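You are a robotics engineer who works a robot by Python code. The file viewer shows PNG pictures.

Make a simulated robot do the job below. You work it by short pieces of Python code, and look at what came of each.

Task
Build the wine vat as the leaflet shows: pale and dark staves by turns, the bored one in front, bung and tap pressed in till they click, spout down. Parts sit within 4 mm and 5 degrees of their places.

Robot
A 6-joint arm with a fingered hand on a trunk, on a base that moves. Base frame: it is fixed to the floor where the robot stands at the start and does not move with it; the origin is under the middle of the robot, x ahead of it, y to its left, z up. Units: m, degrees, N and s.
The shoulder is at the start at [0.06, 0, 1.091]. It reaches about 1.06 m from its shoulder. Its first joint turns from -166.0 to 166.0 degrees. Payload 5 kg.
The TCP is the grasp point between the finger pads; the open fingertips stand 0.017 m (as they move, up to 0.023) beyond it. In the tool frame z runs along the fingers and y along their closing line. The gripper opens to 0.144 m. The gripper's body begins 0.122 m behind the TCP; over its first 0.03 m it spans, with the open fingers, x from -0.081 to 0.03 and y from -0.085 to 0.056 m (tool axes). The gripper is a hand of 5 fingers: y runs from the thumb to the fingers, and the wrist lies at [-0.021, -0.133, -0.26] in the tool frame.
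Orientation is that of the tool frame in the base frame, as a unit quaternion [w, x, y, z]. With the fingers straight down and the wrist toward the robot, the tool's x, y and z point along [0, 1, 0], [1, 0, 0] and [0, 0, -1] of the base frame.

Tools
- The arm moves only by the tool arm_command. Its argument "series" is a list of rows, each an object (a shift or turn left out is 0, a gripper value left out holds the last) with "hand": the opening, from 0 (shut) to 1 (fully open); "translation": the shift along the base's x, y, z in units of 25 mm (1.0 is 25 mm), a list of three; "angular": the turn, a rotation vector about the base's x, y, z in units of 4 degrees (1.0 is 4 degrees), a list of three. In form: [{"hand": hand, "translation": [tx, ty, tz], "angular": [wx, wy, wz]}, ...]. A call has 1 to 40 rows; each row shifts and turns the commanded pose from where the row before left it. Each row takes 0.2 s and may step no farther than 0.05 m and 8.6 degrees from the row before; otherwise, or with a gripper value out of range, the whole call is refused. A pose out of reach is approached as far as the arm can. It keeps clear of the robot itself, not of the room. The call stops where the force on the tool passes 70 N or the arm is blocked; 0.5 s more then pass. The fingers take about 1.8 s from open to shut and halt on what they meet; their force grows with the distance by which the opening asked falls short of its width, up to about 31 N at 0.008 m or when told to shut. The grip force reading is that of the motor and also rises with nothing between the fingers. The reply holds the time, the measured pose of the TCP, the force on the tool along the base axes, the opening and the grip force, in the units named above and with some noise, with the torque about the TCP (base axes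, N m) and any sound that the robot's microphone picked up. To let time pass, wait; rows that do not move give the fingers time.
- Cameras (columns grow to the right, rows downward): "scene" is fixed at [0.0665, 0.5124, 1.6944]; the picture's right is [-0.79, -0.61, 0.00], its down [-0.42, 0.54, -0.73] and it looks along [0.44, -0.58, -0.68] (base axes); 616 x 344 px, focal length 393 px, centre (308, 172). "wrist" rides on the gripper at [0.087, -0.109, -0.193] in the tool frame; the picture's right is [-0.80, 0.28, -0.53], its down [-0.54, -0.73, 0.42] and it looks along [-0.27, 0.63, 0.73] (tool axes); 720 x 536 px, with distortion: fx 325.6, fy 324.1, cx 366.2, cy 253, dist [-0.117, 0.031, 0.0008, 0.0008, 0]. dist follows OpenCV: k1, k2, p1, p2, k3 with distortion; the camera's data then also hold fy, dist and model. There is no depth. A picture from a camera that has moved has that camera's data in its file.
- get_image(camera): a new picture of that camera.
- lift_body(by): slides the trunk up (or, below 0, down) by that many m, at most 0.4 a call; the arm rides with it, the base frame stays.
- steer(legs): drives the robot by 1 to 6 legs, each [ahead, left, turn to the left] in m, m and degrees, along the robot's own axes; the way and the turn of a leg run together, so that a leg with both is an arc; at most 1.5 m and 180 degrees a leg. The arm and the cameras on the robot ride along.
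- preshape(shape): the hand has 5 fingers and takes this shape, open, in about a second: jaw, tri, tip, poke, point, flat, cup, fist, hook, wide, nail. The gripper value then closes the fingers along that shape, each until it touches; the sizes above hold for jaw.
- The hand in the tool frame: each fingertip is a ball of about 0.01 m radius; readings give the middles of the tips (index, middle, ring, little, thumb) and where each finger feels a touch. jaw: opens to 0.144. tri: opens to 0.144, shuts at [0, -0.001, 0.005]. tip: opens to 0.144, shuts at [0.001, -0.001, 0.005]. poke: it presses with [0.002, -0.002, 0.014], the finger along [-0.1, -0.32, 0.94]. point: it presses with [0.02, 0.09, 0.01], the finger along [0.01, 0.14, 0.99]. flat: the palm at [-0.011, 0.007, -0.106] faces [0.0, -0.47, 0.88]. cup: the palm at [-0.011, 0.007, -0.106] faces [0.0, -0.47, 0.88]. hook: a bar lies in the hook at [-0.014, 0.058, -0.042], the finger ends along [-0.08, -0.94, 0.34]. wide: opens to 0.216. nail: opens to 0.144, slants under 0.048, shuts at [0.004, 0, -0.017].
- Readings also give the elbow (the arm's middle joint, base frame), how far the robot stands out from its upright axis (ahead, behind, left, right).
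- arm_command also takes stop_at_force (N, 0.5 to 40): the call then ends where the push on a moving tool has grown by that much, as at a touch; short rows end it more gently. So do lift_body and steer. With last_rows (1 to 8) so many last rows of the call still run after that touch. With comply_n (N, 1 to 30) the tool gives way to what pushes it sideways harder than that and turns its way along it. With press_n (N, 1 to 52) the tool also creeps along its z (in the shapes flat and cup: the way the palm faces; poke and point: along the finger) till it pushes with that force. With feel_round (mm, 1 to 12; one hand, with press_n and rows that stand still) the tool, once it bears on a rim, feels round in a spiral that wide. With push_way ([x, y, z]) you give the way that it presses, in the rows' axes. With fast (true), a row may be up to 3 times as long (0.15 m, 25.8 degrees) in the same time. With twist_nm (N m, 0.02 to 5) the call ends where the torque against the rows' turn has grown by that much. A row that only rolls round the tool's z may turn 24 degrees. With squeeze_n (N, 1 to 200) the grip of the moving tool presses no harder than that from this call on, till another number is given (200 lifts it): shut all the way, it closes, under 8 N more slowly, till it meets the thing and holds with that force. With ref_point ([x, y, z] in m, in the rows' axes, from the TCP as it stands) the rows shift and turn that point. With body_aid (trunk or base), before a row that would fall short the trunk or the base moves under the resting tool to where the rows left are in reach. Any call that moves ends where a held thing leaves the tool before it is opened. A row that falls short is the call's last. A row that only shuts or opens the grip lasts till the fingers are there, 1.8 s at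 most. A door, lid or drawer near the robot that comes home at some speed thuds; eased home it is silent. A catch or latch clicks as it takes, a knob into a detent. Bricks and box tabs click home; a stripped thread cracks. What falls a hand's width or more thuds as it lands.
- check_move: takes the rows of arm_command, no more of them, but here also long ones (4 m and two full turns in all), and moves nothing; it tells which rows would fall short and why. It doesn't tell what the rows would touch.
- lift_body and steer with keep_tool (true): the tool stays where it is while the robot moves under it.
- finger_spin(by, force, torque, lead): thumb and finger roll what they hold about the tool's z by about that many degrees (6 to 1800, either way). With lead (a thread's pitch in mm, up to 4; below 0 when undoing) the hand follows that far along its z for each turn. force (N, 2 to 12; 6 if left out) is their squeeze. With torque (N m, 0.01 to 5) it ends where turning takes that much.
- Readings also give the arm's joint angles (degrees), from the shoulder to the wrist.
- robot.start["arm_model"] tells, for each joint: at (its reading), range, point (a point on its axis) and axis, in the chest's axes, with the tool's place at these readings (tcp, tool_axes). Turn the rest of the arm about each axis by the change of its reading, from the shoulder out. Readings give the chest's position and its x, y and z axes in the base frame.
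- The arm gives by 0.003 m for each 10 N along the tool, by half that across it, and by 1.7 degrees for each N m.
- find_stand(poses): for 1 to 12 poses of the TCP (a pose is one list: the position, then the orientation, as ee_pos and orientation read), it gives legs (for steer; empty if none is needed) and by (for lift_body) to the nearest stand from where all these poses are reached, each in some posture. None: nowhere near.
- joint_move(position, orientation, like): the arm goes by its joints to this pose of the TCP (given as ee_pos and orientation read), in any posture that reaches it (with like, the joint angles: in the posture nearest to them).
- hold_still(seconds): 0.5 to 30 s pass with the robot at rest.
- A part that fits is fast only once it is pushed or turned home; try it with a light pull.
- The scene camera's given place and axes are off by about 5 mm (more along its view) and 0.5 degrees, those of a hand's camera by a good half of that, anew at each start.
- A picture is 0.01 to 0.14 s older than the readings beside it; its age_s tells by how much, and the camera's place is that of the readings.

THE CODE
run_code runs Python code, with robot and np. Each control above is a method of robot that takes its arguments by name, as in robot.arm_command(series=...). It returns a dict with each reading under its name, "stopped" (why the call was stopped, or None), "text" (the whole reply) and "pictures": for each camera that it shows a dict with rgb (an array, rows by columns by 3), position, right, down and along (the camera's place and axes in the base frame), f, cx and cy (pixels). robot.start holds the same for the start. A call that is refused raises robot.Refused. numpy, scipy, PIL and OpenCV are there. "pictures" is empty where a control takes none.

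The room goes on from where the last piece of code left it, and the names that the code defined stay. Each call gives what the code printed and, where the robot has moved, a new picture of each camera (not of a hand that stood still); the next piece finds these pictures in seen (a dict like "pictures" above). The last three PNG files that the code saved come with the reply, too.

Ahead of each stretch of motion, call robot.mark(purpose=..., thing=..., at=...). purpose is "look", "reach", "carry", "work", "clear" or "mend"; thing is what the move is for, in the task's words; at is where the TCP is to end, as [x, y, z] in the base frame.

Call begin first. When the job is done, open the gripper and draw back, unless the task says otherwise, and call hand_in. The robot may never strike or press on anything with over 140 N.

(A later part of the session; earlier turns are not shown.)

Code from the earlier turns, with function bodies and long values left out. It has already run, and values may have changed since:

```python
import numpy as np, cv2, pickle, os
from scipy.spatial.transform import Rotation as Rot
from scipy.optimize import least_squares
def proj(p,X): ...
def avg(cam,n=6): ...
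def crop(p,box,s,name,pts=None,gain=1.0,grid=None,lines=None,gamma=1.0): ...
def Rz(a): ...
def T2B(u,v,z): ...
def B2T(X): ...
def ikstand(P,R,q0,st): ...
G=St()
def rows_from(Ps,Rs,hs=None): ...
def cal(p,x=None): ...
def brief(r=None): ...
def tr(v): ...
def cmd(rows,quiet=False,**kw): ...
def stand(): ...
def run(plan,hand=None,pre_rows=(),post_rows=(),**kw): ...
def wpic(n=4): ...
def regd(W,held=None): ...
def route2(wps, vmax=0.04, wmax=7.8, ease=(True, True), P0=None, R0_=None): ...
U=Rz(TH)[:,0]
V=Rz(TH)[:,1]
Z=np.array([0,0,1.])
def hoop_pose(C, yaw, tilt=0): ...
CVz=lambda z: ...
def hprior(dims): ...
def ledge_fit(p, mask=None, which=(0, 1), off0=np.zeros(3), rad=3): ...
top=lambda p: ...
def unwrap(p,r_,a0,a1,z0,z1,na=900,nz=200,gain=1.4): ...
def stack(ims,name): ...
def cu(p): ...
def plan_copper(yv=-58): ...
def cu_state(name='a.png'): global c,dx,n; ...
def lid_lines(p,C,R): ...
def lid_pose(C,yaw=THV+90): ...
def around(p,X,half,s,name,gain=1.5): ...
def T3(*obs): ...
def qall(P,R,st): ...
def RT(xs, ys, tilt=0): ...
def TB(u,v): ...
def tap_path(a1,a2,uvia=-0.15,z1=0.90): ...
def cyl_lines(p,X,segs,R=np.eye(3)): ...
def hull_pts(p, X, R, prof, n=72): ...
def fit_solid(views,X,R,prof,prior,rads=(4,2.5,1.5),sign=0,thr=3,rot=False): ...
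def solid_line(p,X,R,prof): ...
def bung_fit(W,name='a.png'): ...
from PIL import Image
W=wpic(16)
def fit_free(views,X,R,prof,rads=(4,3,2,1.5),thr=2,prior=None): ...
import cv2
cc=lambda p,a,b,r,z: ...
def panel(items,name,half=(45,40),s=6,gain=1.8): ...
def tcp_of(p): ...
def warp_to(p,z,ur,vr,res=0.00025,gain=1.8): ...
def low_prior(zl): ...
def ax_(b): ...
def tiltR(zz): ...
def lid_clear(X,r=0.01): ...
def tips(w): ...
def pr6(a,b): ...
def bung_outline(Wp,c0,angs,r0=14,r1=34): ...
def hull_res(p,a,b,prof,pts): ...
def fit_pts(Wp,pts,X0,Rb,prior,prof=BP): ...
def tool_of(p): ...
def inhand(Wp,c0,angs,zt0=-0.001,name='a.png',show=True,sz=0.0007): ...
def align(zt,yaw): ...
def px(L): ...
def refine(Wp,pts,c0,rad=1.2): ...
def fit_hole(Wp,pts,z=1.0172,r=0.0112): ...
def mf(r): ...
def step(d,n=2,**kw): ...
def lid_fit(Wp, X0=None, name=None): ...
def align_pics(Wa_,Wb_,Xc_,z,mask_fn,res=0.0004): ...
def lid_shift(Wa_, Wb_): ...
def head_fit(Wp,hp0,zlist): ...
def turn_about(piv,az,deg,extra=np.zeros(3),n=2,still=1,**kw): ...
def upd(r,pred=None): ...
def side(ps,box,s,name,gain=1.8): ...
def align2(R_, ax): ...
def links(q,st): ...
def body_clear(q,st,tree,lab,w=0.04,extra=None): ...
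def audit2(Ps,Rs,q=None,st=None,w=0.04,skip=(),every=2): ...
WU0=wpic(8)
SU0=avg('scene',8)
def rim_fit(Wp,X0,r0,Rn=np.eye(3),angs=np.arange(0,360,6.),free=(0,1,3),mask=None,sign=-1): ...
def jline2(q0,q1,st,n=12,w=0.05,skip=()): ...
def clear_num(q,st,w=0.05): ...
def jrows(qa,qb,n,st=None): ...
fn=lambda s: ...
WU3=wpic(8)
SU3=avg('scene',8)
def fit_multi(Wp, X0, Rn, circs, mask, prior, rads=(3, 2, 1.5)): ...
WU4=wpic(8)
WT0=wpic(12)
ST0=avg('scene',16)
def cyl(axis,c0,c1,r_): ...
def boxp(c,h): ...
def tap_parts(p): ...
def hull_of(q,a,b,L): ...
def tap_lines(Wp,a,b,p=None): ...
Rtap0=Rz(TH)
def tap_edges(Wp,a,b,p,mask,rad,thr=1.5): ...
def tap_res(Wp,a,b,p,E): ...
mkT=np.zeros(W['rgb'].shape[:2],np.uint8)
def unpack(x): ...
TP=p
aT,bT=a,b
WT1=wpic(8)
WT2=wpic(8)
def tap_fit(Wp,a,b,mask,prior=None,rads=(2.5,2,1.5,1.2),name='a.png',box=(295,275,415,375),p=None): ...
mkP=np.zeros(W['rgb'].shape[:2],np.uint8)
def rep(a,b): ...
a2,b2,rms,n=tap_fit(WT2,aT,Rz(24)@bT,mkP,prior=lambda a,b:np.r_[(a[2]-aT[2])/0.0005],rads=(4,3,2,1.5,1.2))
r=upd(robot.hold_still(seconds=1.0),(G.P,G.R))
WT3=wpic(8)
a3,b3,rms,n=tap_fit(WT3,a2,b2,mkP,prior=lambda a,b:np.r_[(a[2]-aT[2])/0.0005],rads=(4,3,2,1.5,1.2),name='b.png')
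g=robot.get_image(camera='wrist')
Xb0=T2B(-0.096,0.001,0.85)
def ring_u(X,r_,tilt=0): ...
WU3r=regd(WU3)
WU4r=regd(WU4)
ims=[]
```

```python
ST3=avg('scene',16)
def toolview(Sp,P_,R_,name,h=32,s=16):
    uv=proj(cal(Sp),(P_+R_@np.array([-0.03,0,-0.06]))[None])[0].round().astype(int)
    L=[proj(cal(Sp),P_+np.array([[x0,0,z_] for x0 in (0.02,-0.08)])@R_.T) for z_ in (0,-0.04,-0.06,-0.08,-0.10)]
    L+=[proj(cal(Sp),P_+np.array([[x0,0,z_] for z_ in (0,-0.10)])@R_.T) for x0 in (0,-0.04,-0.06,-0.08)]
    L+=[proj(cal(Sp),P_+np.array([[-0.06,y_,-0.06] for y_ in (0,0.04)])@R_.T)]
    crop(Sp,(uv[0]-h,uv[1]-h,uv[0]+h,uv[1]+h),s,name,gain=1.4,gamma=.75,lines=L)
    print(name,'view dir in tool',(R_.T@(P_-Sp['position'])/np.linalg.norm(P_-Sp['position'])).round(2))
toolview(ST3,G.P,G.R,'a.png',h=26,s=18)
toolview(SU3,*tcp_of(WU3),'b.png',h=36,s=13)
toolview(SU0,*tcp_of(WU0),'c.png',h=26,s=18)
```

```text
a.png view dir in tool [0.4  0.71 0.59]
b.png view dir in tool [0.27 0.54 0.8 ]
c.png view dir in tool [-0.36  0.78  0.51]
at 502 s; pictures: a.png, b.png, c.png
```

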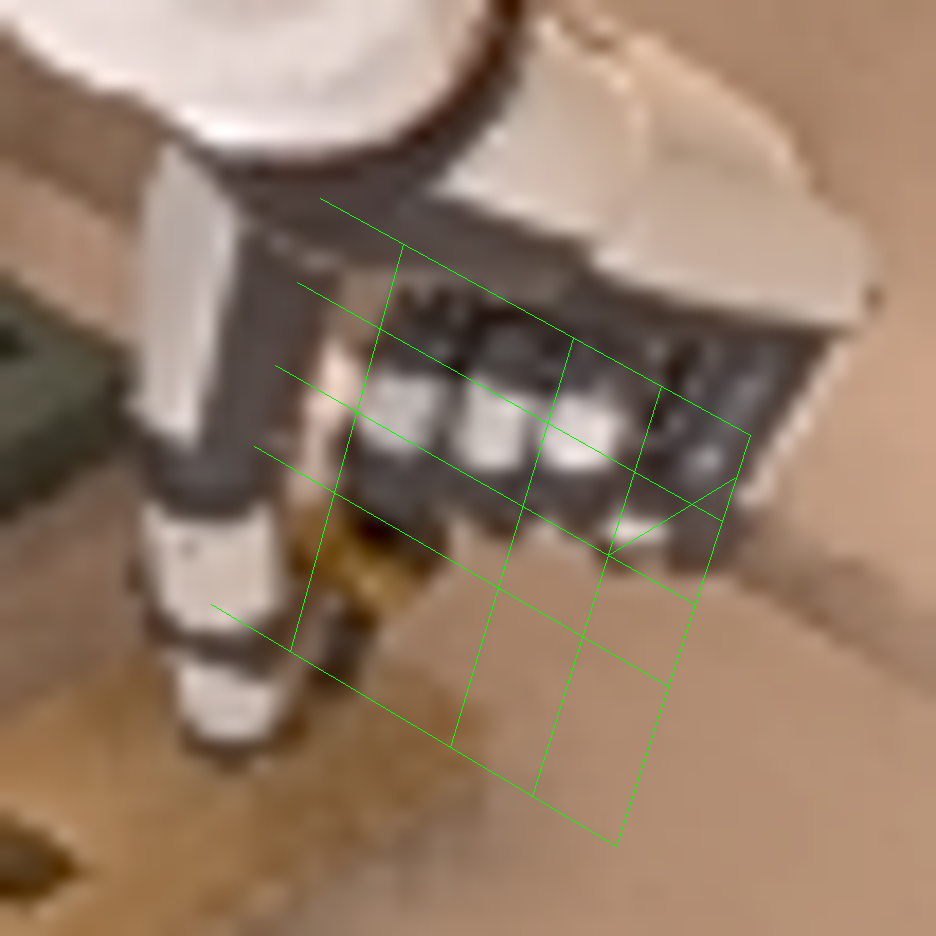

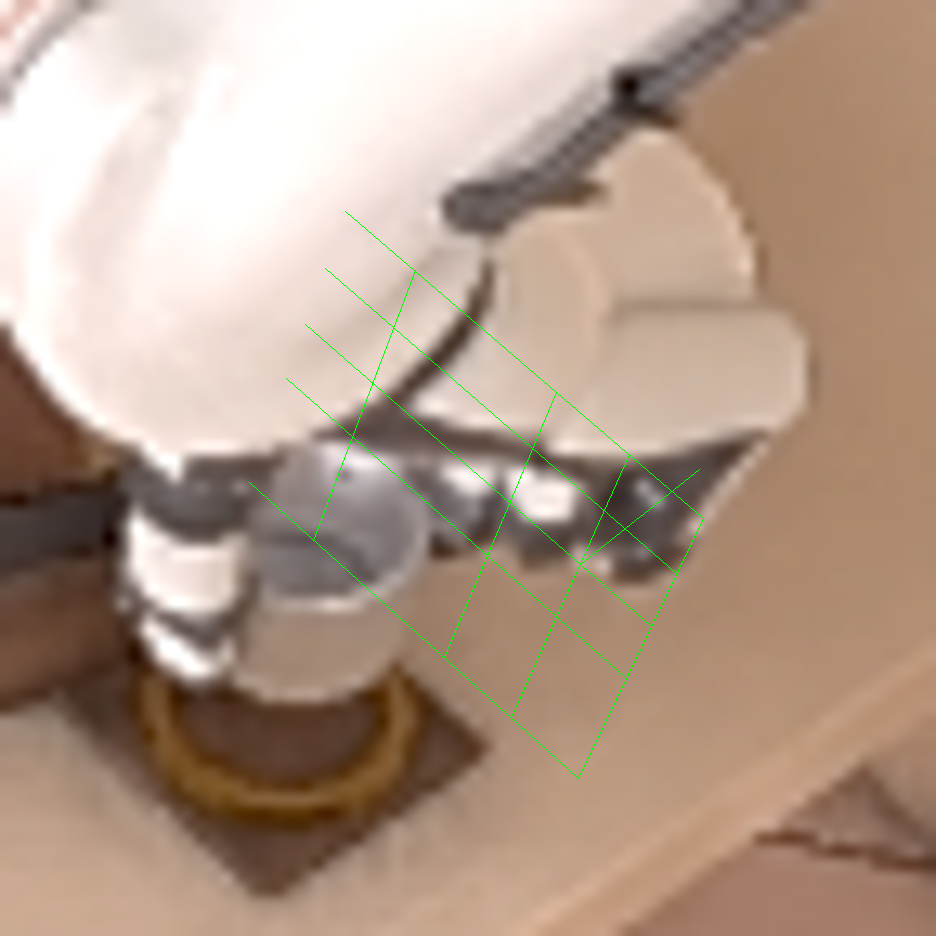

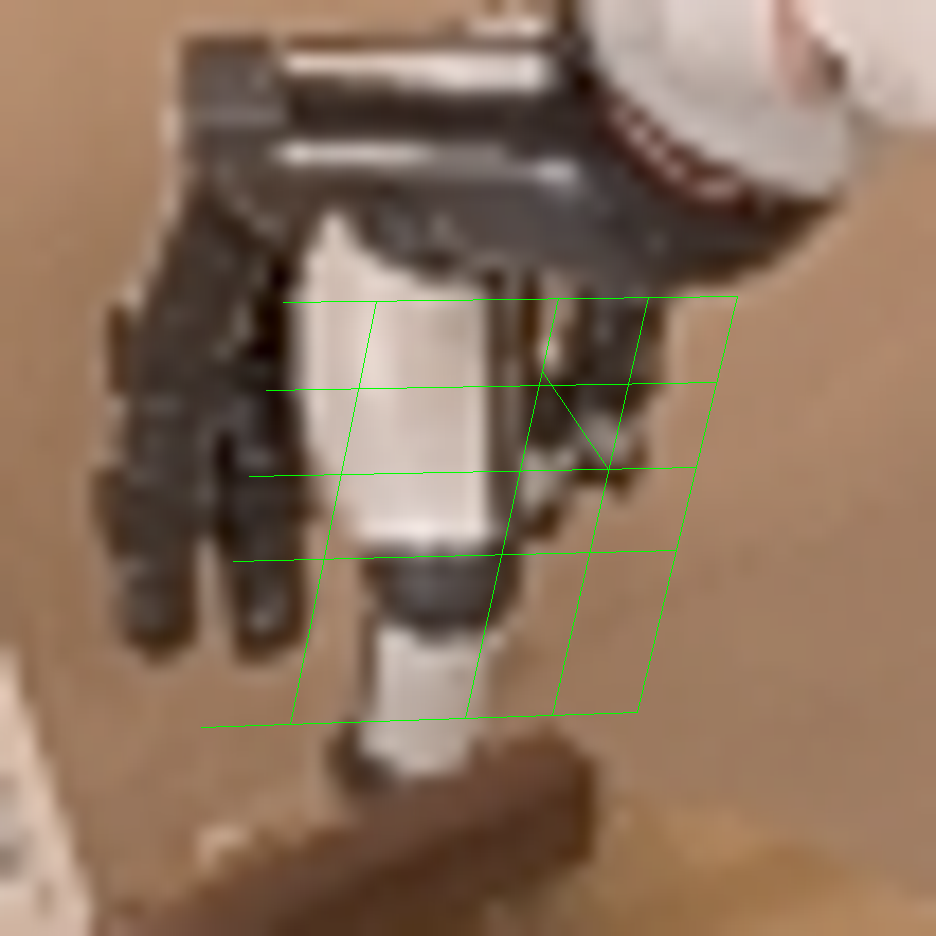

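```python
TILT=16
Rg2=RT(0,-1,TILT); print('hand top leans (u,v):',(-Rg2[:,2]@np.c_[U,V]).round(2))
PIN=np.array([0.001,-0.0028,0.0045])
def tap_path2(P0_,R0__,hov=0.070):
    Rend=RT(0,-1,-90+TILT); Pe=T2B(-0.1004-0.015,0.0,0.851)-Rend@PIN
    return route2([(P0_+Z*0.035,R0__),(T2B(-0.085,-0.40,0.885),RT(0,-1,-50)),(T2B(-0.185,-0.2,0.885),Rend),(Pe-U*(hov-0.02)-V*0.02+Z*0.006,Rend),(Pe-U*(hov-0.022),Rend)],P0=P0_,R0_=R0__),Pe,Rend
Pg2=T2B(-0.0545,-0.4876,0.8242-0.033)-Rg2@PIN
q_,e=ikstand(Pg2,Rg2,np.array(G.r['joint angles']),stand()); print(q_.round(),e)
(Ps,Rs,_),Pe,Rend=tap_path2(Pg2,Rg2)
Q=audit2(list(Ps)+[Pe],list(Rs)+[Rend],q=q_,w=0.012,skip=('tap',),every=1)
KN=np.array([[-0.063,0.015,-0.062,0.011],[-0.058,-0.008,-0.072,0.01],[-0.040,0.017,-0.050,0.011],[-0.038,-0.008,-0.062,0.01],[-0.014,0.017,-0.047,0.011],[-0.07,0.03,-0.11,0.014]])
def cup_clear(P_,R_):
    o=[]
    for c in KN:
        t=B2T(P_+R_@c[:3]); rad=np.hypot(t[0]+0.1441,t[1]); o.append(np.hypot(max(rad-0.0276,0),max(t[2]-0.802,0))-c[3])
    return (np.array(o)*1e3).round()
print(cup_clear(Pe+U*0.003,Rend))
```

```text
hand top leans (u,v): [ 0.28 -0.  ]
[ 32.  70.   0.  54. 158. -78. -68.] 1.8674118304526658e-05
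0 [-0.054 -0.49   0.796] [ 32  70  54 158 -78 -68] m 6 e 0.0 arm 95(rack) cam 170(rack) hand 75(rack) zmin 0.781
1 [-0.054 -0.49   0.809] [ 32  69  55 158 -79 -68] m 6 e 0.0 arm 106(rack) cam 184(rack) hand 80(rack) zmin 0.794
2 [-0.054 -0.49   0.836] [ 32  66  57 159 -79 -68] m 5 e 0.0 arm 130(rack) cam 212(rack) hand 89(rack) zmin 0.821
3 [-0.057 -0.483  0.852] [ 32  57  70 152 -67 -64] m 12 e 0.0 arm 152(rack) cam 244(rack) hand 99(rack) zmin 0.837
4 [-0.059 -0.475  0.86 ] [ 33  51  81 145 -57 -58] m 19 e 0.0 arm 166(rack) cam 265(rack) hand 105(rack) zmin 0.845
5 [-0.062 -0.467  0.866] [ 33  46  90 135 -47 -50] m 29 e 0.0 arm 177(rack) cam 280(lid) hand 110(rack) zmin 0.851
6 [-0.065 -0.458  0.871] [ 33  42  99 122 -39 -36] m 42 e 0.0 arm 186(rack) cam 275(lid) hand 115(rack) zmin 0.856
7 [-0.068 -0.449  0.875] [ 34  39 106 103 -33 -17] m 41 e 0.0 arm 194(rack) cam 272(lid) hand 120(rack) zmin 0.861
8 [-0.071 -0.439  0.879] [ 34  37 112  82 -32   8] m 35 e 0.0 arm 200(rack) cam 269(lid) hand 125(rack) zmin 0.865
9 [-0.075 -0.428  0.882] [ 34  37 118  63 -36  34] m 29 e 0.0 arm 206(rack) cam 268(lid) hand 130(rack) zmin 0.868
10 [-0.08  -0.415  0.884] [ 33  37 123  51 -45  55] m 24 e 0.0 arm 210(rack) cam 267(lid) hand 135(rack) zmin 0.871
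11 [-0.088 -0.393  0.885] [ 31  39 127  47 -57  72] m 20 e 0.0 arm 216(rack) cam 262(lid) hand 142(rack) zmin 0.872
12 [-0.105 -0.36   0.885] [ 28  42 132  50 -71  86] m 15 e 0.0 arm 228(rack) cam 257(lid) hand 155(rack) zmin 0.860
13 [-0.124 -0.327  0.885] [ 23  46 135  56 -83  98] m 12 e 0.1 arm 243(rack) cam 257(lid) hand 171(rack) zmin 0.851
14 [-0.143 -0.293  0.885] [ 17  49 137  64 -93 108] m 10 e 0.1 arm 235(k2) cam 261(lid) hand 188(rack) zmin 0.844
15 [-0.161 -0.259  0.885] [  10   52  139   73 -100  117] m 8 e 0.1 arm 223(k2) cam 267(k1) hand 183(k3) zmin 0.838
16 [-0.177 -0.224  0.885] [   2   54  139   82 -103  122] m 8 e 0.0 arm 212(k2) cam 273(k1) hand 164(k2) zmin 0.835
17 [-0.188 -0.188  0.885] [  -7   54  139   90 -101  123] m 8 e 0.0 arm 201(k1) cam 274(k0) hand 144(k2) zmin 0.834
18 [-0.189 -0.15   0.882] [-15  55 137  96 -98 121] m 10 e 0.0 arm 185(k1) cam 269(k0) hand 121(k2) zmin 0.831
19 [-0.185 -0.112  0.876] [-21  55 133 101 -95 117] m 14 e 0.0 arm 166(k1) cam 261(k0) hand 98(k1) zmin 0.825
20 [-0.178 -0.075  0.869] [-25  57 128 106 -94 113] m 19 e 0.0 arm 149(base) cam 256(k0) hand 77(k1) zmin 0.818
21 [-0.172 -0.038  0.861] [-29  58 123 110 -93 109] m 24 e 0.0 arm 135(base) cam 255(k0) hand 62(k0) zmin 0.810
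22 [-0.169 -0.014  0.855] [-32  60 120 112 -92 107] m 27 e 0.0 arm 130(base) cam 257(k0) hand 58(base) zmin 0.804
23 [-0.168 -0.003  0.851] [-33  60 118 114 -92 106] m 29 e 0.0 arm 128(base) cam 259(k0) hand 55(base) zmin 0.801
24 [-0.12  -0.003  0.851] [-28  61 112 109 -91 101] m 35 e 0.0 arm 81(base) cam 215(k-1) hand 9(k0) zmin 0.801
max dq [ 9.  9.  0. 13. 22. 14. 25.]
[15. 24. 16. 24. 38. 63.]
at 502 s; pictures: none, as the robot has not moved
```

```python
TILT=15
Rg2=Rz(5)@RT(0,-1,TILT)
Pg2=T2B(-0.0542,-0.4880,0.8242-0.033)-Rg2@PIN
print(ikstand(Pg2,Rg2,np.array(G.r['joint angles']),stand())[0].round())
Ps,Rs,_=route2([(Pg2,Rg2)],wmax=5,ease=(False,True))
rows=[{'hand':0.026/0.144}]+rows_from(Ps,Rs)
print(robot.check_move(series=rows)['text'].split('\n')[0])
robot.mark(purpose='reach',thing='tap',at=[float(x) for x in Pg2])
r=cmd(rows); assert not r['stopped']; print(r['fingertips'],r.get('touch'))
WT4=wpic(8)
mkP=np.zeros(W['rgb'].shape[:2],np.uint8); cv2.fillPoly(mkP,[np.array([[330,365],[331,348],[340,338],[350,336],[362,340],[385,341],[392,322],[400,305],[430,280],[430,400],[329,400]])],1)
hz=lambda a,b:np.repeat((a[2]-0.8242)/0.0003,12)
a4,b4,rms,n=tap_fit(WT4,T2B(-0.0542,-0.488,0.8242),Rz(5)@Rtap0,mkP,prior=hz,rads=(4,3,2,1.5,1.2)); print(rep(a4,b4),rms,n)
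pin=a4-b4[:,2]*0.033; print('pinch point in tool',(G.R.T@(pin-G.P)*1e3).round(1))
```

```text
[ 32.  67.   0.  60. 153. -71. -71.]
every row is in reach
t 504.2 stop None T [-0.0538 -0.4909  0.7968] F [-1.9, 0.9, 4.0]  M [-0.02, 0.05, -0.02] w 0.0262 ff 0.0 q [32, 67, 0, 60, 153, -72, -70]
   err mm [-0.1 -0.1  1. ] deg [-0.04  0.05 -0.04] rows 6
[[0.0001, 0.023, 0.0058], [-0.0126, -0.0059, -0.0665], [-0.0358, -0.0098, -0.079], [-0.0502, -0.0119, -0.0886], [-0.0004, -0.0248, 0.0041]] [[0.0042, 0.0258, 0.0182], None, None, None, [0.0047, -0.0289, 0.0187]]
(array([-0.0537, -0.4861,  0.8242]), array([-0.5,  0.5,  3.1])) 0.4140084643650938 147
pinch point in tool [ 1.6 -4.5  5.3]
at 504 s; pictures: scene, wrist, a.png
```

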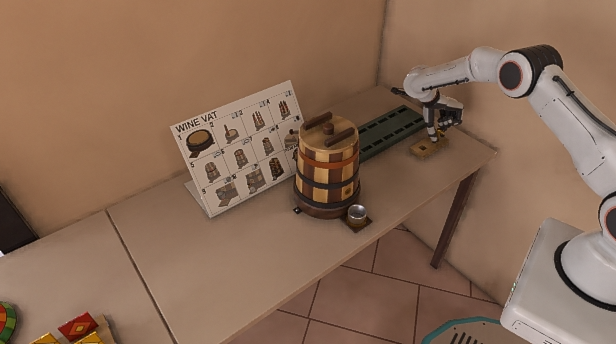

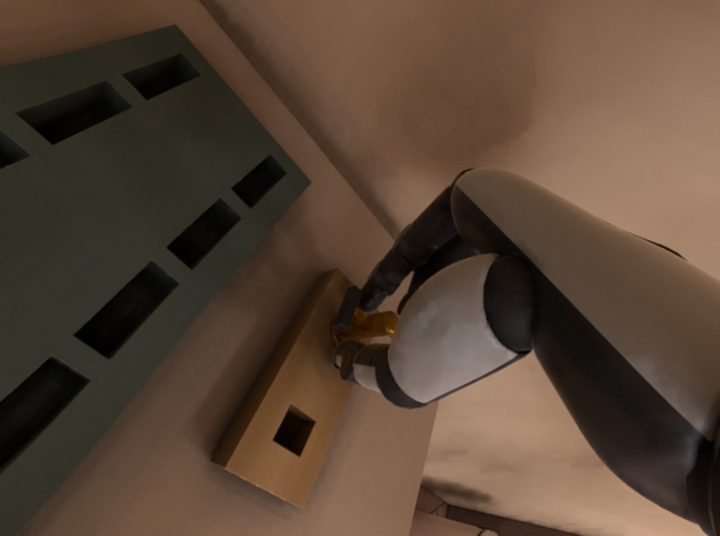

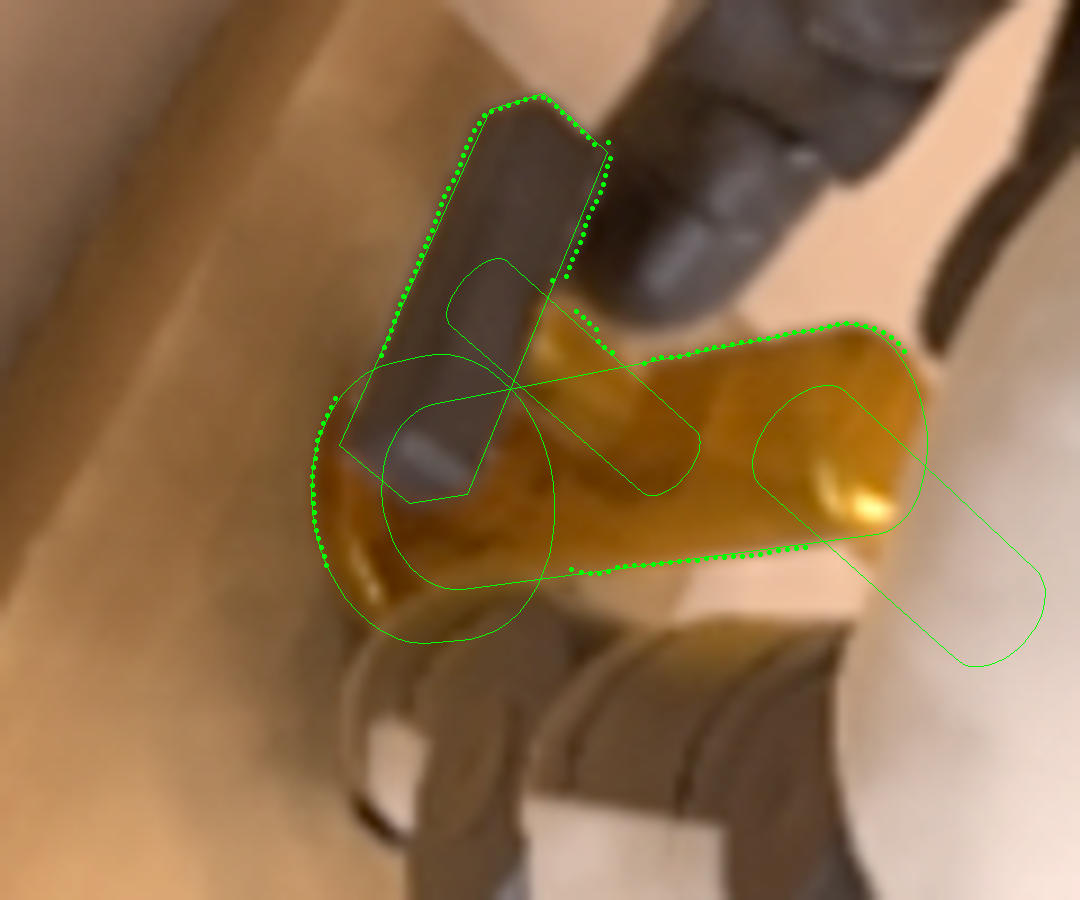

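```python
r=cmd([{'translation':tr(Z*0.0042+U*0.0006+V*0.0013)},{'hand':0.0}],squeeze_n=15); assert not r['stopped']; print(r['fingertips'],r.get('touch'))
WT5=wpic(8)
mkP=np.zeros(W['rgb'].shape[:2],np.uint8); cv2.fillPoly(mkP,[np.array([[334,365],[335,343],[343,333],[352,330],[364,334],[385,335],[392,322],[400,305],[430,280],[430,400],[329,400]])],1)
hz=lambda a,b:np.repeat((a[2]-0.826)/0.0003,12)
a5,b5,rms,n=tap_fit(WT5,a4+Z*0.002,b4,mkP,prior=hz,rads=(4,3,2,1.5,1.2)); print(rep(a5,b5),rms,n)
G.ta=G.R.T@(a5-G.P); G.tb=G.R.T@b5; s_=(0.0045-G.ta[2])/-G.tb[2,2]; print('pinch at',s_,((G.ta-G.tb[:,2]*s_)*1e3).round(1))
```

```text
t 505.9 stop None T [-0.0534 -0.4898  0.8007] F [-0.1, -0.1, -1.2]  M [-0.01, 0.01, -0.02] w 0.0118 ff 11.9 q [32, 67, 0, 60, 153, -71, -70]
   err mm [-0.2 -0.1 -0.3] deg [ 0.04 -0.01 -0.04] rows 2
[[0.0021, 0.0116, 0.0052], [-0.0115, -0.0061, -0.0745], [-0.0358, -0.0102, -0.084], [-0.0511, -0.0094, -0.0939], [0.0, -0.0199, 0.0045]] [[0.0028, 0.0031, 0.0049], None, None, None, [0.0015, -0.0118, 0.0031]]
(array([-0.0513, -0.4873,  0.826 ]), array([-2.3,  6.1,  7.9])) 0.5130819589075811 123
pinch at 0.029926361919046292 [ 0.3 -1.1  4.5]
at 506 s; pictures: scene, wrist, a.png
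```

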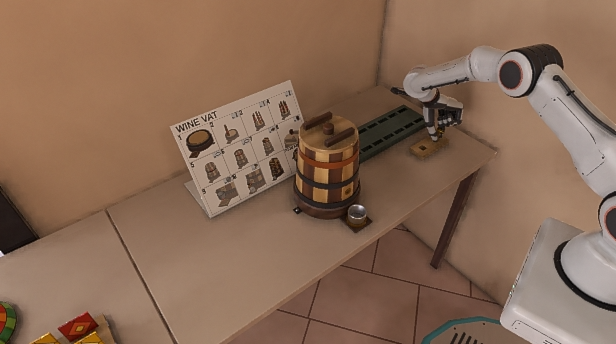

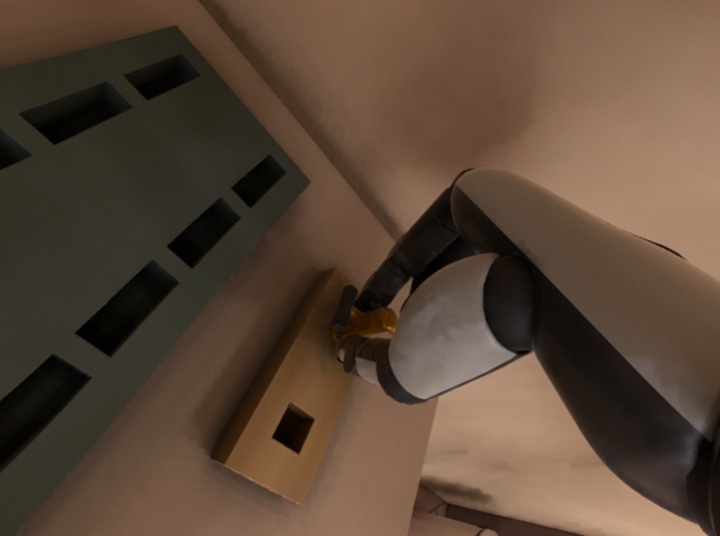

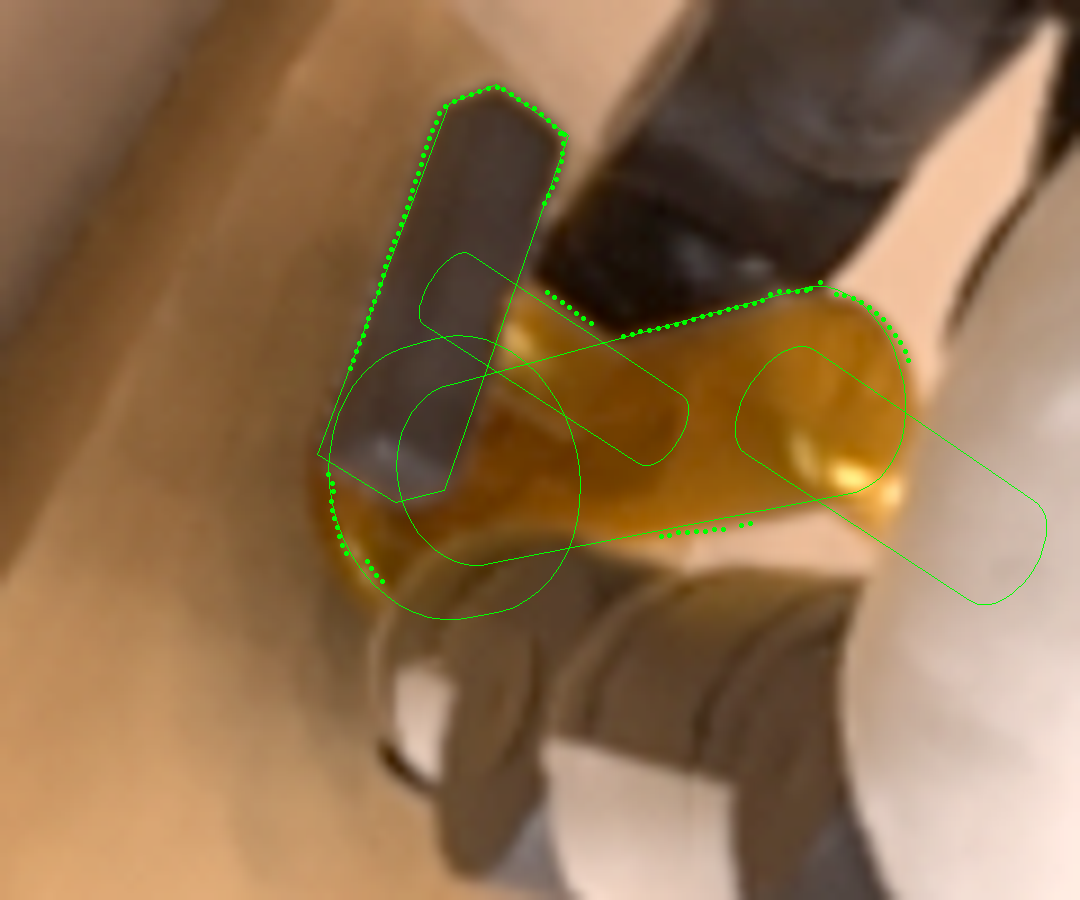

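```python
hz2=lambda a,b:np.r_[np.repeat((a[2]-0.826)/0.0003,12),np.repeat(b[:2,2]/0.005,12)]
a5,b5,rms,n=tap_fit(WT5,T2B(-0.053,-0.486,0.826),Rz(7)@Rtap0,mkP,prior=hz2,rads=(2,1.5,1.2,1.2)); print(rep(a5,b5),rms,n)
G.ta=G.R.T@(a5-G.P); G.tb=G.R.T@b5; s_=(0.0045-G.ta[2])/-G.tb[2,2]; print('pinch at',s_,((G.ta-G.tb[:,2]*s_)*1e3).round(1))
Bfin=np.c_[Z,V,-U]   # tap axes when fitted: stem up, nose toward the robot
print(np.linalg.det(Bfin))
BORE=T2B(-0.1004,-0.0003,0.851)
Rend=Bfin@G.tb.T
def tcp_for(gap,R_=None,bore=None):
    R_=Rend if R_ is None else R_; bore=BORE if bore is None else bore
    return bore-U*gap-R_@(G.ta-G.tb[:,2]*0.0482)     # gap: flange's back to the bush
Ph=tcp_for(0.048); print(B2T(Ph),B2T(tcp_for(0)),cup_clear(tcp_for(-0.005),Rend))
Rmid=Rot.from_rotvec(Rot.from_matrix(Rend@G.R.T).as_rotvec()*0.68).as_matrix()@G.R
plan=route2([(G.P+Z*0.028,G.R),(T2B(-0.080,-0.385,0.885),Rmid),(T2B(-0.165,-0.2,0.885),Rend),(Ph-U*0.004-V*0.035+Z*0.008,Rend),(Ph,Rend)],wmax=7)
Q=audit2(plan[0],plan[1],w=0.012,skip=('tap',),every=2)
print(robot.check_move(series=rows_from(plan[0],plan[1]))['text'].split('\n')[0],len(plan[0]))
for P_,R_ in list(zip(plan[0],plan[1]))[:7]: print(B2T(P_+R_@(G.ta-G.tb[:,2]*0.063)).round(4))
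```

```text
(array([-0.0529, -0.4881,  0.826 ]), array([ 0. ,  0. , 11.6])) 0.5546865930483096 125
pinch at 0.030129885981077197 [ 1.8 -1.6  4.5]
1.0
[-0.1713 -0.0018  0.8502] [-0.1233 -0.0018  0.8502] [13. 24. 12. 23. 34. 61.]
0 [-0.053 -0.49   0.801] [ 32  67  60 153 -71 -71] m 11 e 0.0 arm 100(rack) cam 177(rack) hand 74(rack) zmin 0.786
2 [-0.054 -0.488  0.839] [ 32  61  65 153 -71 -71] m 11 e 0.0 arm 135(rack) cam 220(rack) hand 89(rack) zmin 0.824
4 [-0.058 -0.47   0.86 ] [ 33  49  84 142 -53 -60] m 22 e 0.1 arm 166(rack) cam 267(rack) hand 103(rack) zmin 0.845
6 [-0.063 -0.45   0.871] [ 33  41  98 124 -37 -41] m 40 e 0.0 arm 185(rack) cam 270(lid) hand 114(rack) zmin 0.856
8 [-0.069 -0.428  0.879] [ 33  37 111  90 -29  -3] m 36 e 0.0 arm 198(rack) cam 265(lid) hand 122(rack) zmin 0.864
10 [-0.076 -0.402  0.884] [ 32  35 121  57 -36  43] m 26 e 0.0 arm 208(rack) cam 261(lid) hand 131(rack) zmin 0.870
12 [-0.09  -0.357  0.885] [ 28  38 129  48 -56  77] m 18 e 0.0 arm 218(rack) cam 251(lid) hand 143(rack) zmin 0.869
14 [-0.123 -0.294  0.885] [ 19  45 136  57 -81 104] m 11 e 0.0 arm 224(k2) cam 252(lid) hand 170(rack) zmin 0.847
16 [-0.157 -0.225  0.885] [  4  51 138  75 -96 122] m 9 e 0.0 arm 197(k2) cam 262(lid) hand 152(k2) zmin 0.834
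18 [-0.174 -0.15   0.881] [-12  52 137  90 -93 123] m 10 e 0.0 arm 171(k1) cam 258(k0) hand 109(k2) zmin 0.829
20 [-0.176 -0.075  0.866] [-24  55 130 101 -90 117] m 17 e 0.0 arm 146(base) cam 255(k0) hand 75(k1) zmin 0.814
22 [-0.173 -0.013  0.853] [-32  58 122 109 -88 112] m 25 e 0.0 arm 133(base) cam 260(k0) hand 61(base) zmin 0.801
23 [-0.171 -0.002  0.85 ] [-33  58 120 111 -88 110] m 27 e 0.0 arm 132(base) cam 261(k0) hand 57(base) zmin 0.798
max dq [ 8.  7.  0. 10. 19. 13. 24.]
every row is in reach 24
[-0.0529 -0.4881  0.763 ]
[-0.0529 -0.4881  0.7765]
[-0.0524 -0.486   0.8015]
[-0.0502 -0.4767  0.8149]
[-0.0482 -0.4672  0.8237]
[-0.0464 -0.4574  0.8312]
[-0.045  -0.4471  0.8381]
at 506 s; pictures: scene, wrist, a.png
```

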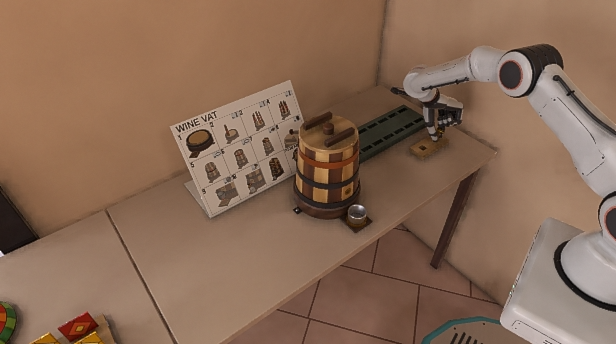

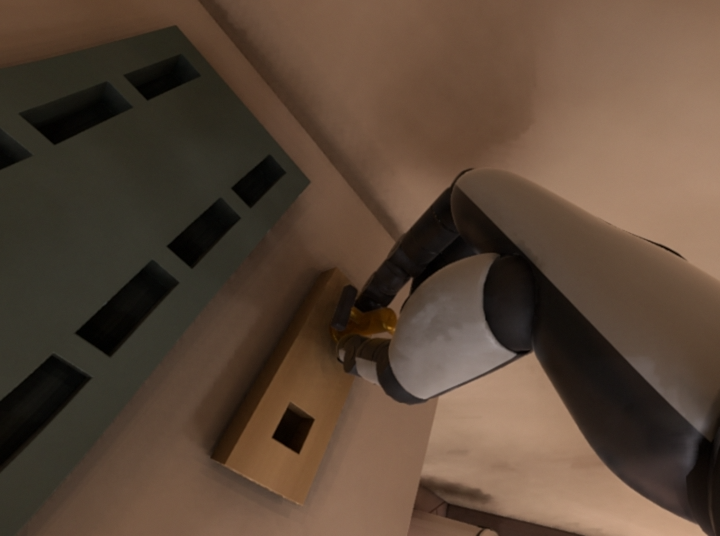

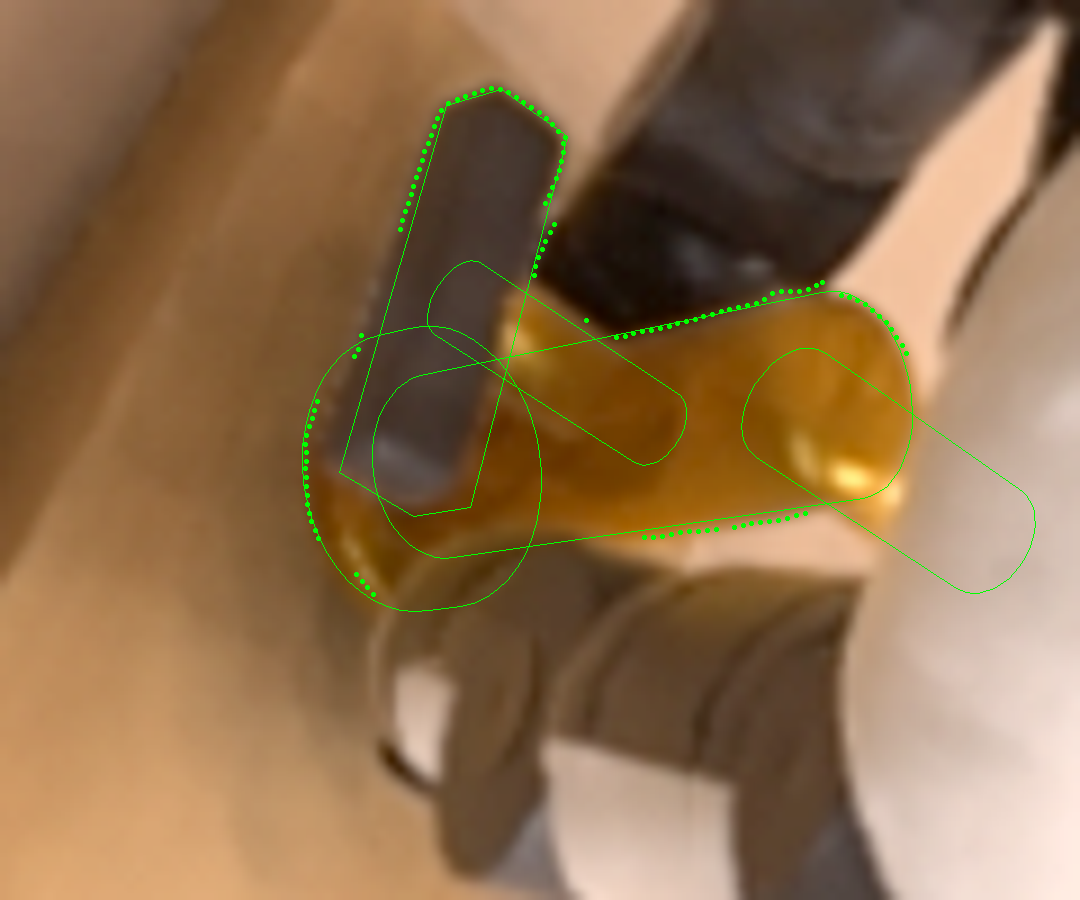

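```python
G.tb=G.R.T@(Rz(8.5)@Rtap0); Rend=Bfin@G.tb.T; Ph=tcp_for(0.048)
Rmid=Rot.from_rotvec(Rot.from_matrix(Rend@G.R.T).as_rotvec()*0.68).as_matrix()@G.R
plan=route2([(G.P+Z*0.028,G.R),(T2B(-0.080,-0.385,0.885),Rmid),(T2B(-0.165,-0.2,0.885),Rend),(Ph-U*0.004-V*0.035+Z*0.008,Rend),(Ph,Rend)],wmax=7)
robot.mark(purpose='carry',thing='tap',at=[float(x) for x in tcp_for(0)])
r=run(plan); print(r['fingertips'],r.get('touch'))
WT6=wpic(12); ST6=avg('scene',12)
a6_,b6_=G.P+G.R@G.ta,G.R@G.tb
crop(WT6,(290,275,410,375),9,'a.png',gain=2,gamma=.75,grid=10)
crop(WT6,(290,275,410,375),9,'b.png',gain=2,gamma=.75,lines=tap_lines(WT6,a6_,b6_)+[proj(cal(WT6),ring_u(BORE,0.0115))])
crop(ST6,(325,165,405,240),12,'c.png',gain=1.5,gamma=.75)
```

```text
t 511.6 stop None T [-0.1712 -0.0021  0.8501] F [0.5, 0.2, -0.5]  M [-0.01, 0.0, 0.02] w 0.0103 ff 15.2 q [-33, 60, 0, 119, 112, -90, 109]
   err mm [-0.  -0.3 -0.2] deg [-0.02  0.01  0.01] rows 23
[[0.0021, 0.0116, 0.0052], [-0.0119, -0.0032, -0.0834], [-0.0362, -0.0059, -0.0928], [-0.0518, -0.0072, -0.1], [0.0008, -0.0186, 0.0037]] [[0.0029, 0.0041, 0.0049], None, None, None, [0.0015, -0.0101, 0.0024]]
at 512 s; pictures: scene, wrist, a.png, b.png, c.png
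```

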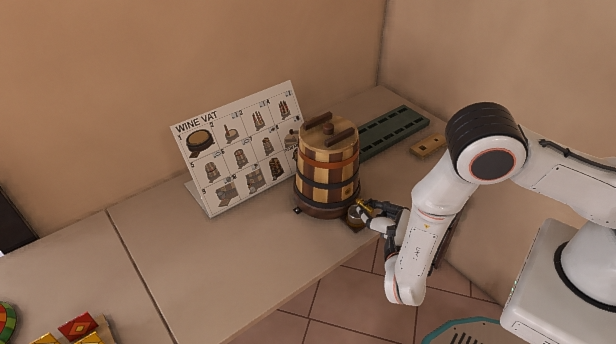

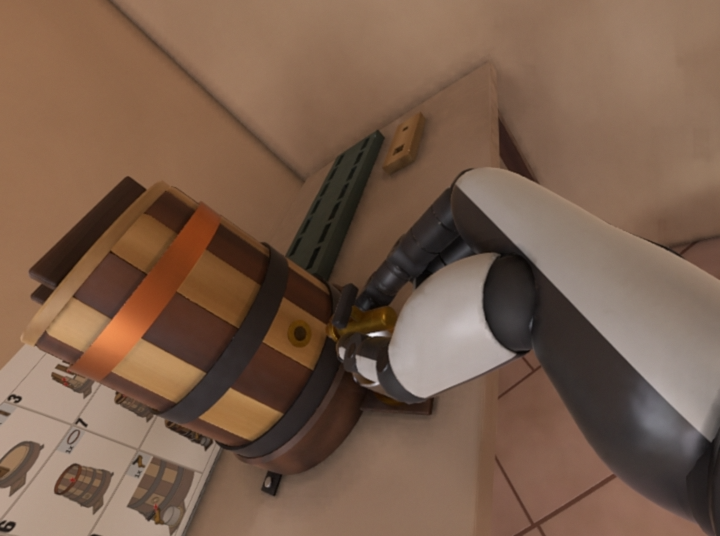

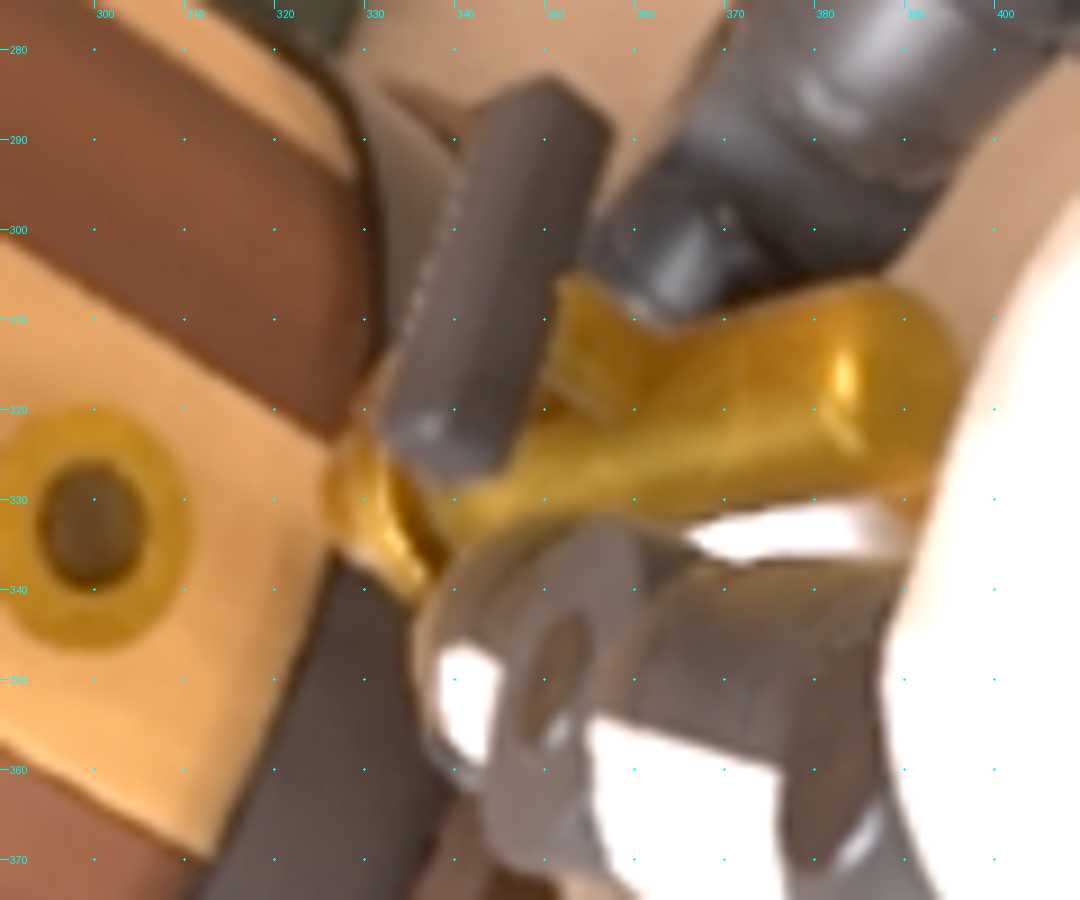

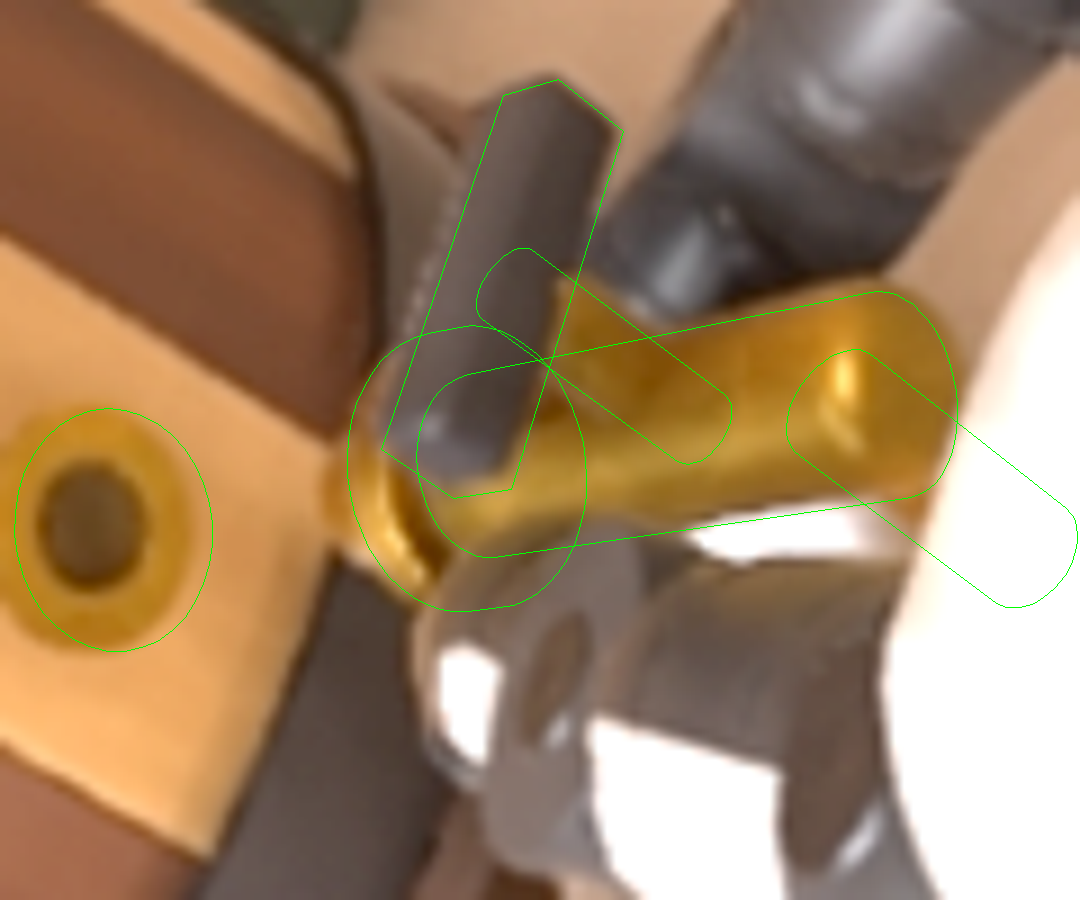

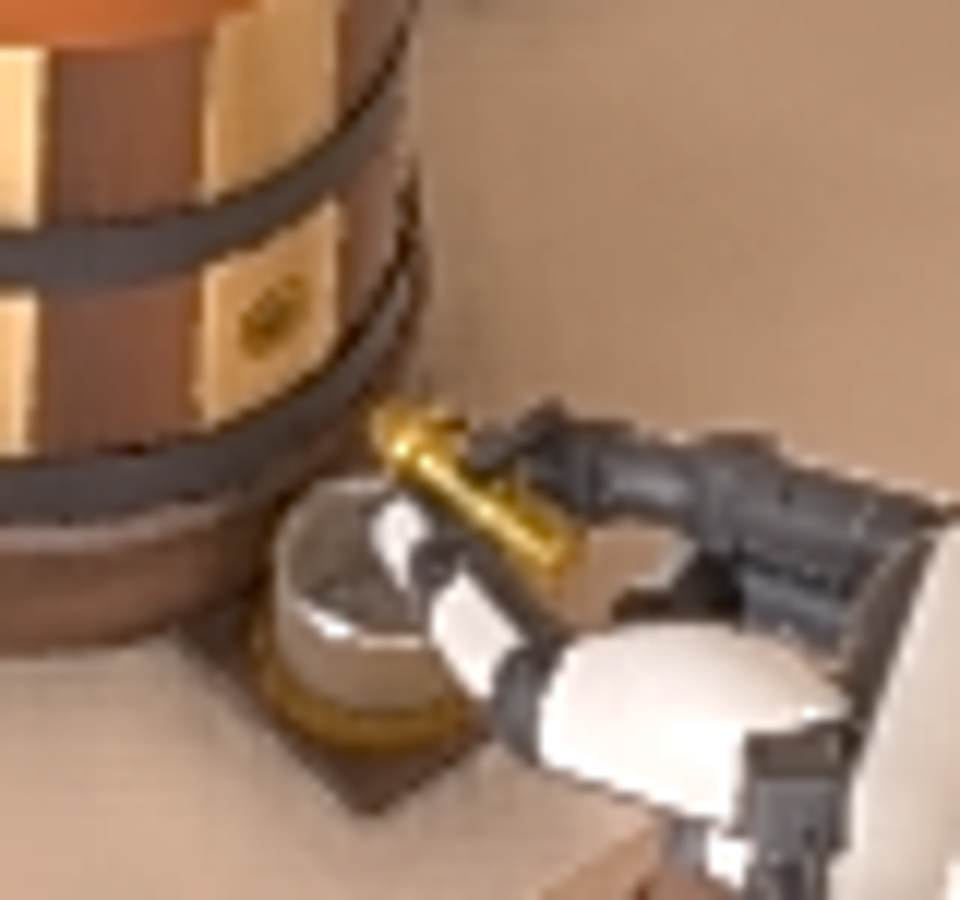

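```python
_tp0=tap_parts
def tap_parts(p):
    d=_tp0(p)
    if 'ln' in p: d['sh']=cyl(2,(0,0,p['zf']-p['tf']),(0,0,p['zf']-p['tf']-p['ln']),p['rn'])
    return d
# shape from the three views in the holder (upright) and this one
def pm(L): m=np.zeros(W['rgb'].shape[:2],np.uint8); cv2.fillPoly(m,[np.array(L)],1); return m
mk1=pm([[330,365],[331,348],[340,338],[350,336],[362,340],[385,341],[392,322],[398,305],[430,280],[430,400],[329,400]])
mk6=pm([[334,365],[335,341],[342,333],[352,330],[363,331],[367,334],[385,335],[391,330],[393,318],[398,305],[430,280],[430,400],[329,400]])
keys=list(TP); p0=np.array([TP[k] for k in keys])
views=[(WT0,mkT),(WT1,mk1),(WT4,mk1)]
x=np.r_[aT+Z*0.001,0.0,aT+Z*0.001,0.0,a4+Z*0.001,0.001,p0]
def unp(x):
    return [(x[4*i:4*i+3],Rz(np.degrees(x[4*i+3]*40))@Rtap0) for i in range(3)],dict(zip(keys,x[12:]))
x[0:3]=T2B(-0.0546,-0.4868,0.8252); x[4:7]=T2B(-0.0546,-0.4868,0.8252); x[8:11]=T2B(-0.0533,-0.4858,0.8252)
for rad in (2,1.5,1.2):
    ps,p=unp(x); Es=[tap_edges(w_,a,b,p,m,rad,thr=2.5) for (w_,m),(a,b) in zip(views,ps)]
    def f(x):
        ps,p=unp(x); return np.concatenate([tap_res(w_,a,b,p,E) for (w_,m),(a,b),E in zip(views,ps,Es)]+[(x[12:]-p0)/0.002,np.repeat((x[[6,10]]-x[2])/0.0005,5),np.repeat((x[4:6]-x[0:2])/0.0006,3),np.repeat((x[2]-0.8255)/0.001,3)])
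    s=least_squares(f,x,x_scale=.001,loss='soft_l1',f_scale=0.4); x=s.x
ps,p=unp(x); print([rep(a,b) for a,b in ps],{k:float(round(v*1e3,1)) for k,v in p.items()},np.sqrt(np.mean(s.fun**2)))
TP=dict(p); TP['ln']=0.012; TP['rn']=0.0057
pinp=lambda a,b:np.repeat(((G.R.T@(a-G.P))[2]-G.ta[2])/0.0007,6)
a6_,b6_,rms,n=tap_fit(WT6,G.P+G.R@G.ta,G.R@G.tb,mk6,prior=pinp,rads=(2.5,2,1.5,1.2),box=(290,275,410,375))
def rep2(a,b): return B2T(a).round(4),(np.degrees(Rot.from_matrix(b@Bfin.T).as_rotvec())@np.c_[U,V,Z]).round(1),'tip',B2T(a+b[:,2]*(TP['zf']-TP['tf']-TP['ln'])).round(4)
print(rep2(a6_,b6_),rms,n); ta=G.R.T@(a6_-G.P); tb=G.R.T@b6_; s_=(0.0045-ta[2])/-tb[2,2]; print('pinch at',s_,((ta-tb[:,2]*s_)*1e3).round(1))
Rbush=np.c_[V,Z,U]
xi,rms,e1=rim_fit(WT6,BORE+Z*0.001+V*0.0015,0.0063,Rn=Rbush,angs=np.arange(0,360,10.),free=(1,2,3),sign=1); print('bore',B2T(xi[:3]).round(4),xi[3],rms,len(e1))
crop(WT6,(275,305,335,360),16,'b.png',gain=2,gamma=.75,pts=e1,lines=[proj(cal(WT6),ring_u(xi[:3],xi[3])),proj(cal(WT6),ring_u(xi[:3],0.0115))])
```

```text
[(array([-0.0541, -0.487 ,  0.8256]), array([0. , 0. , 0.7])), (array([-0.0543, -0.487 ,  0.8256]), array([0. , 0. , 2.3])), (array([-0.0526, -0.485 ,  0.8256]), array([0. , 0. , 4.1]))] {'rb': 7.7, 'zf': -42.7, 'tf': 5.1, 'rf': 11.2, 'zs': -4.7, 'ls': 24.6, 'rs': 4.2, 'zm': -19.0, 'rm': 3.7, 'xh': 22.0, 'hx': 3.7, 'hy': 15.1, 'hz': 3.5} 0.34226561863961835
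(array([-0.1962, -0.0005,  0.8527]), array([3.6, 3.2, 0.7]), 'tip', array([-0.1365,  0.0003,  0.8494])) 0.46200243071115044 138
pinch at 0.029887395005541512 [ 2.1 -2.   4.5]
bore [-0.1003  0.0007  0.8535] 0.006286937302261821 0.09867355280779014 36
at 512 s; pictures: a.png, b.png
```

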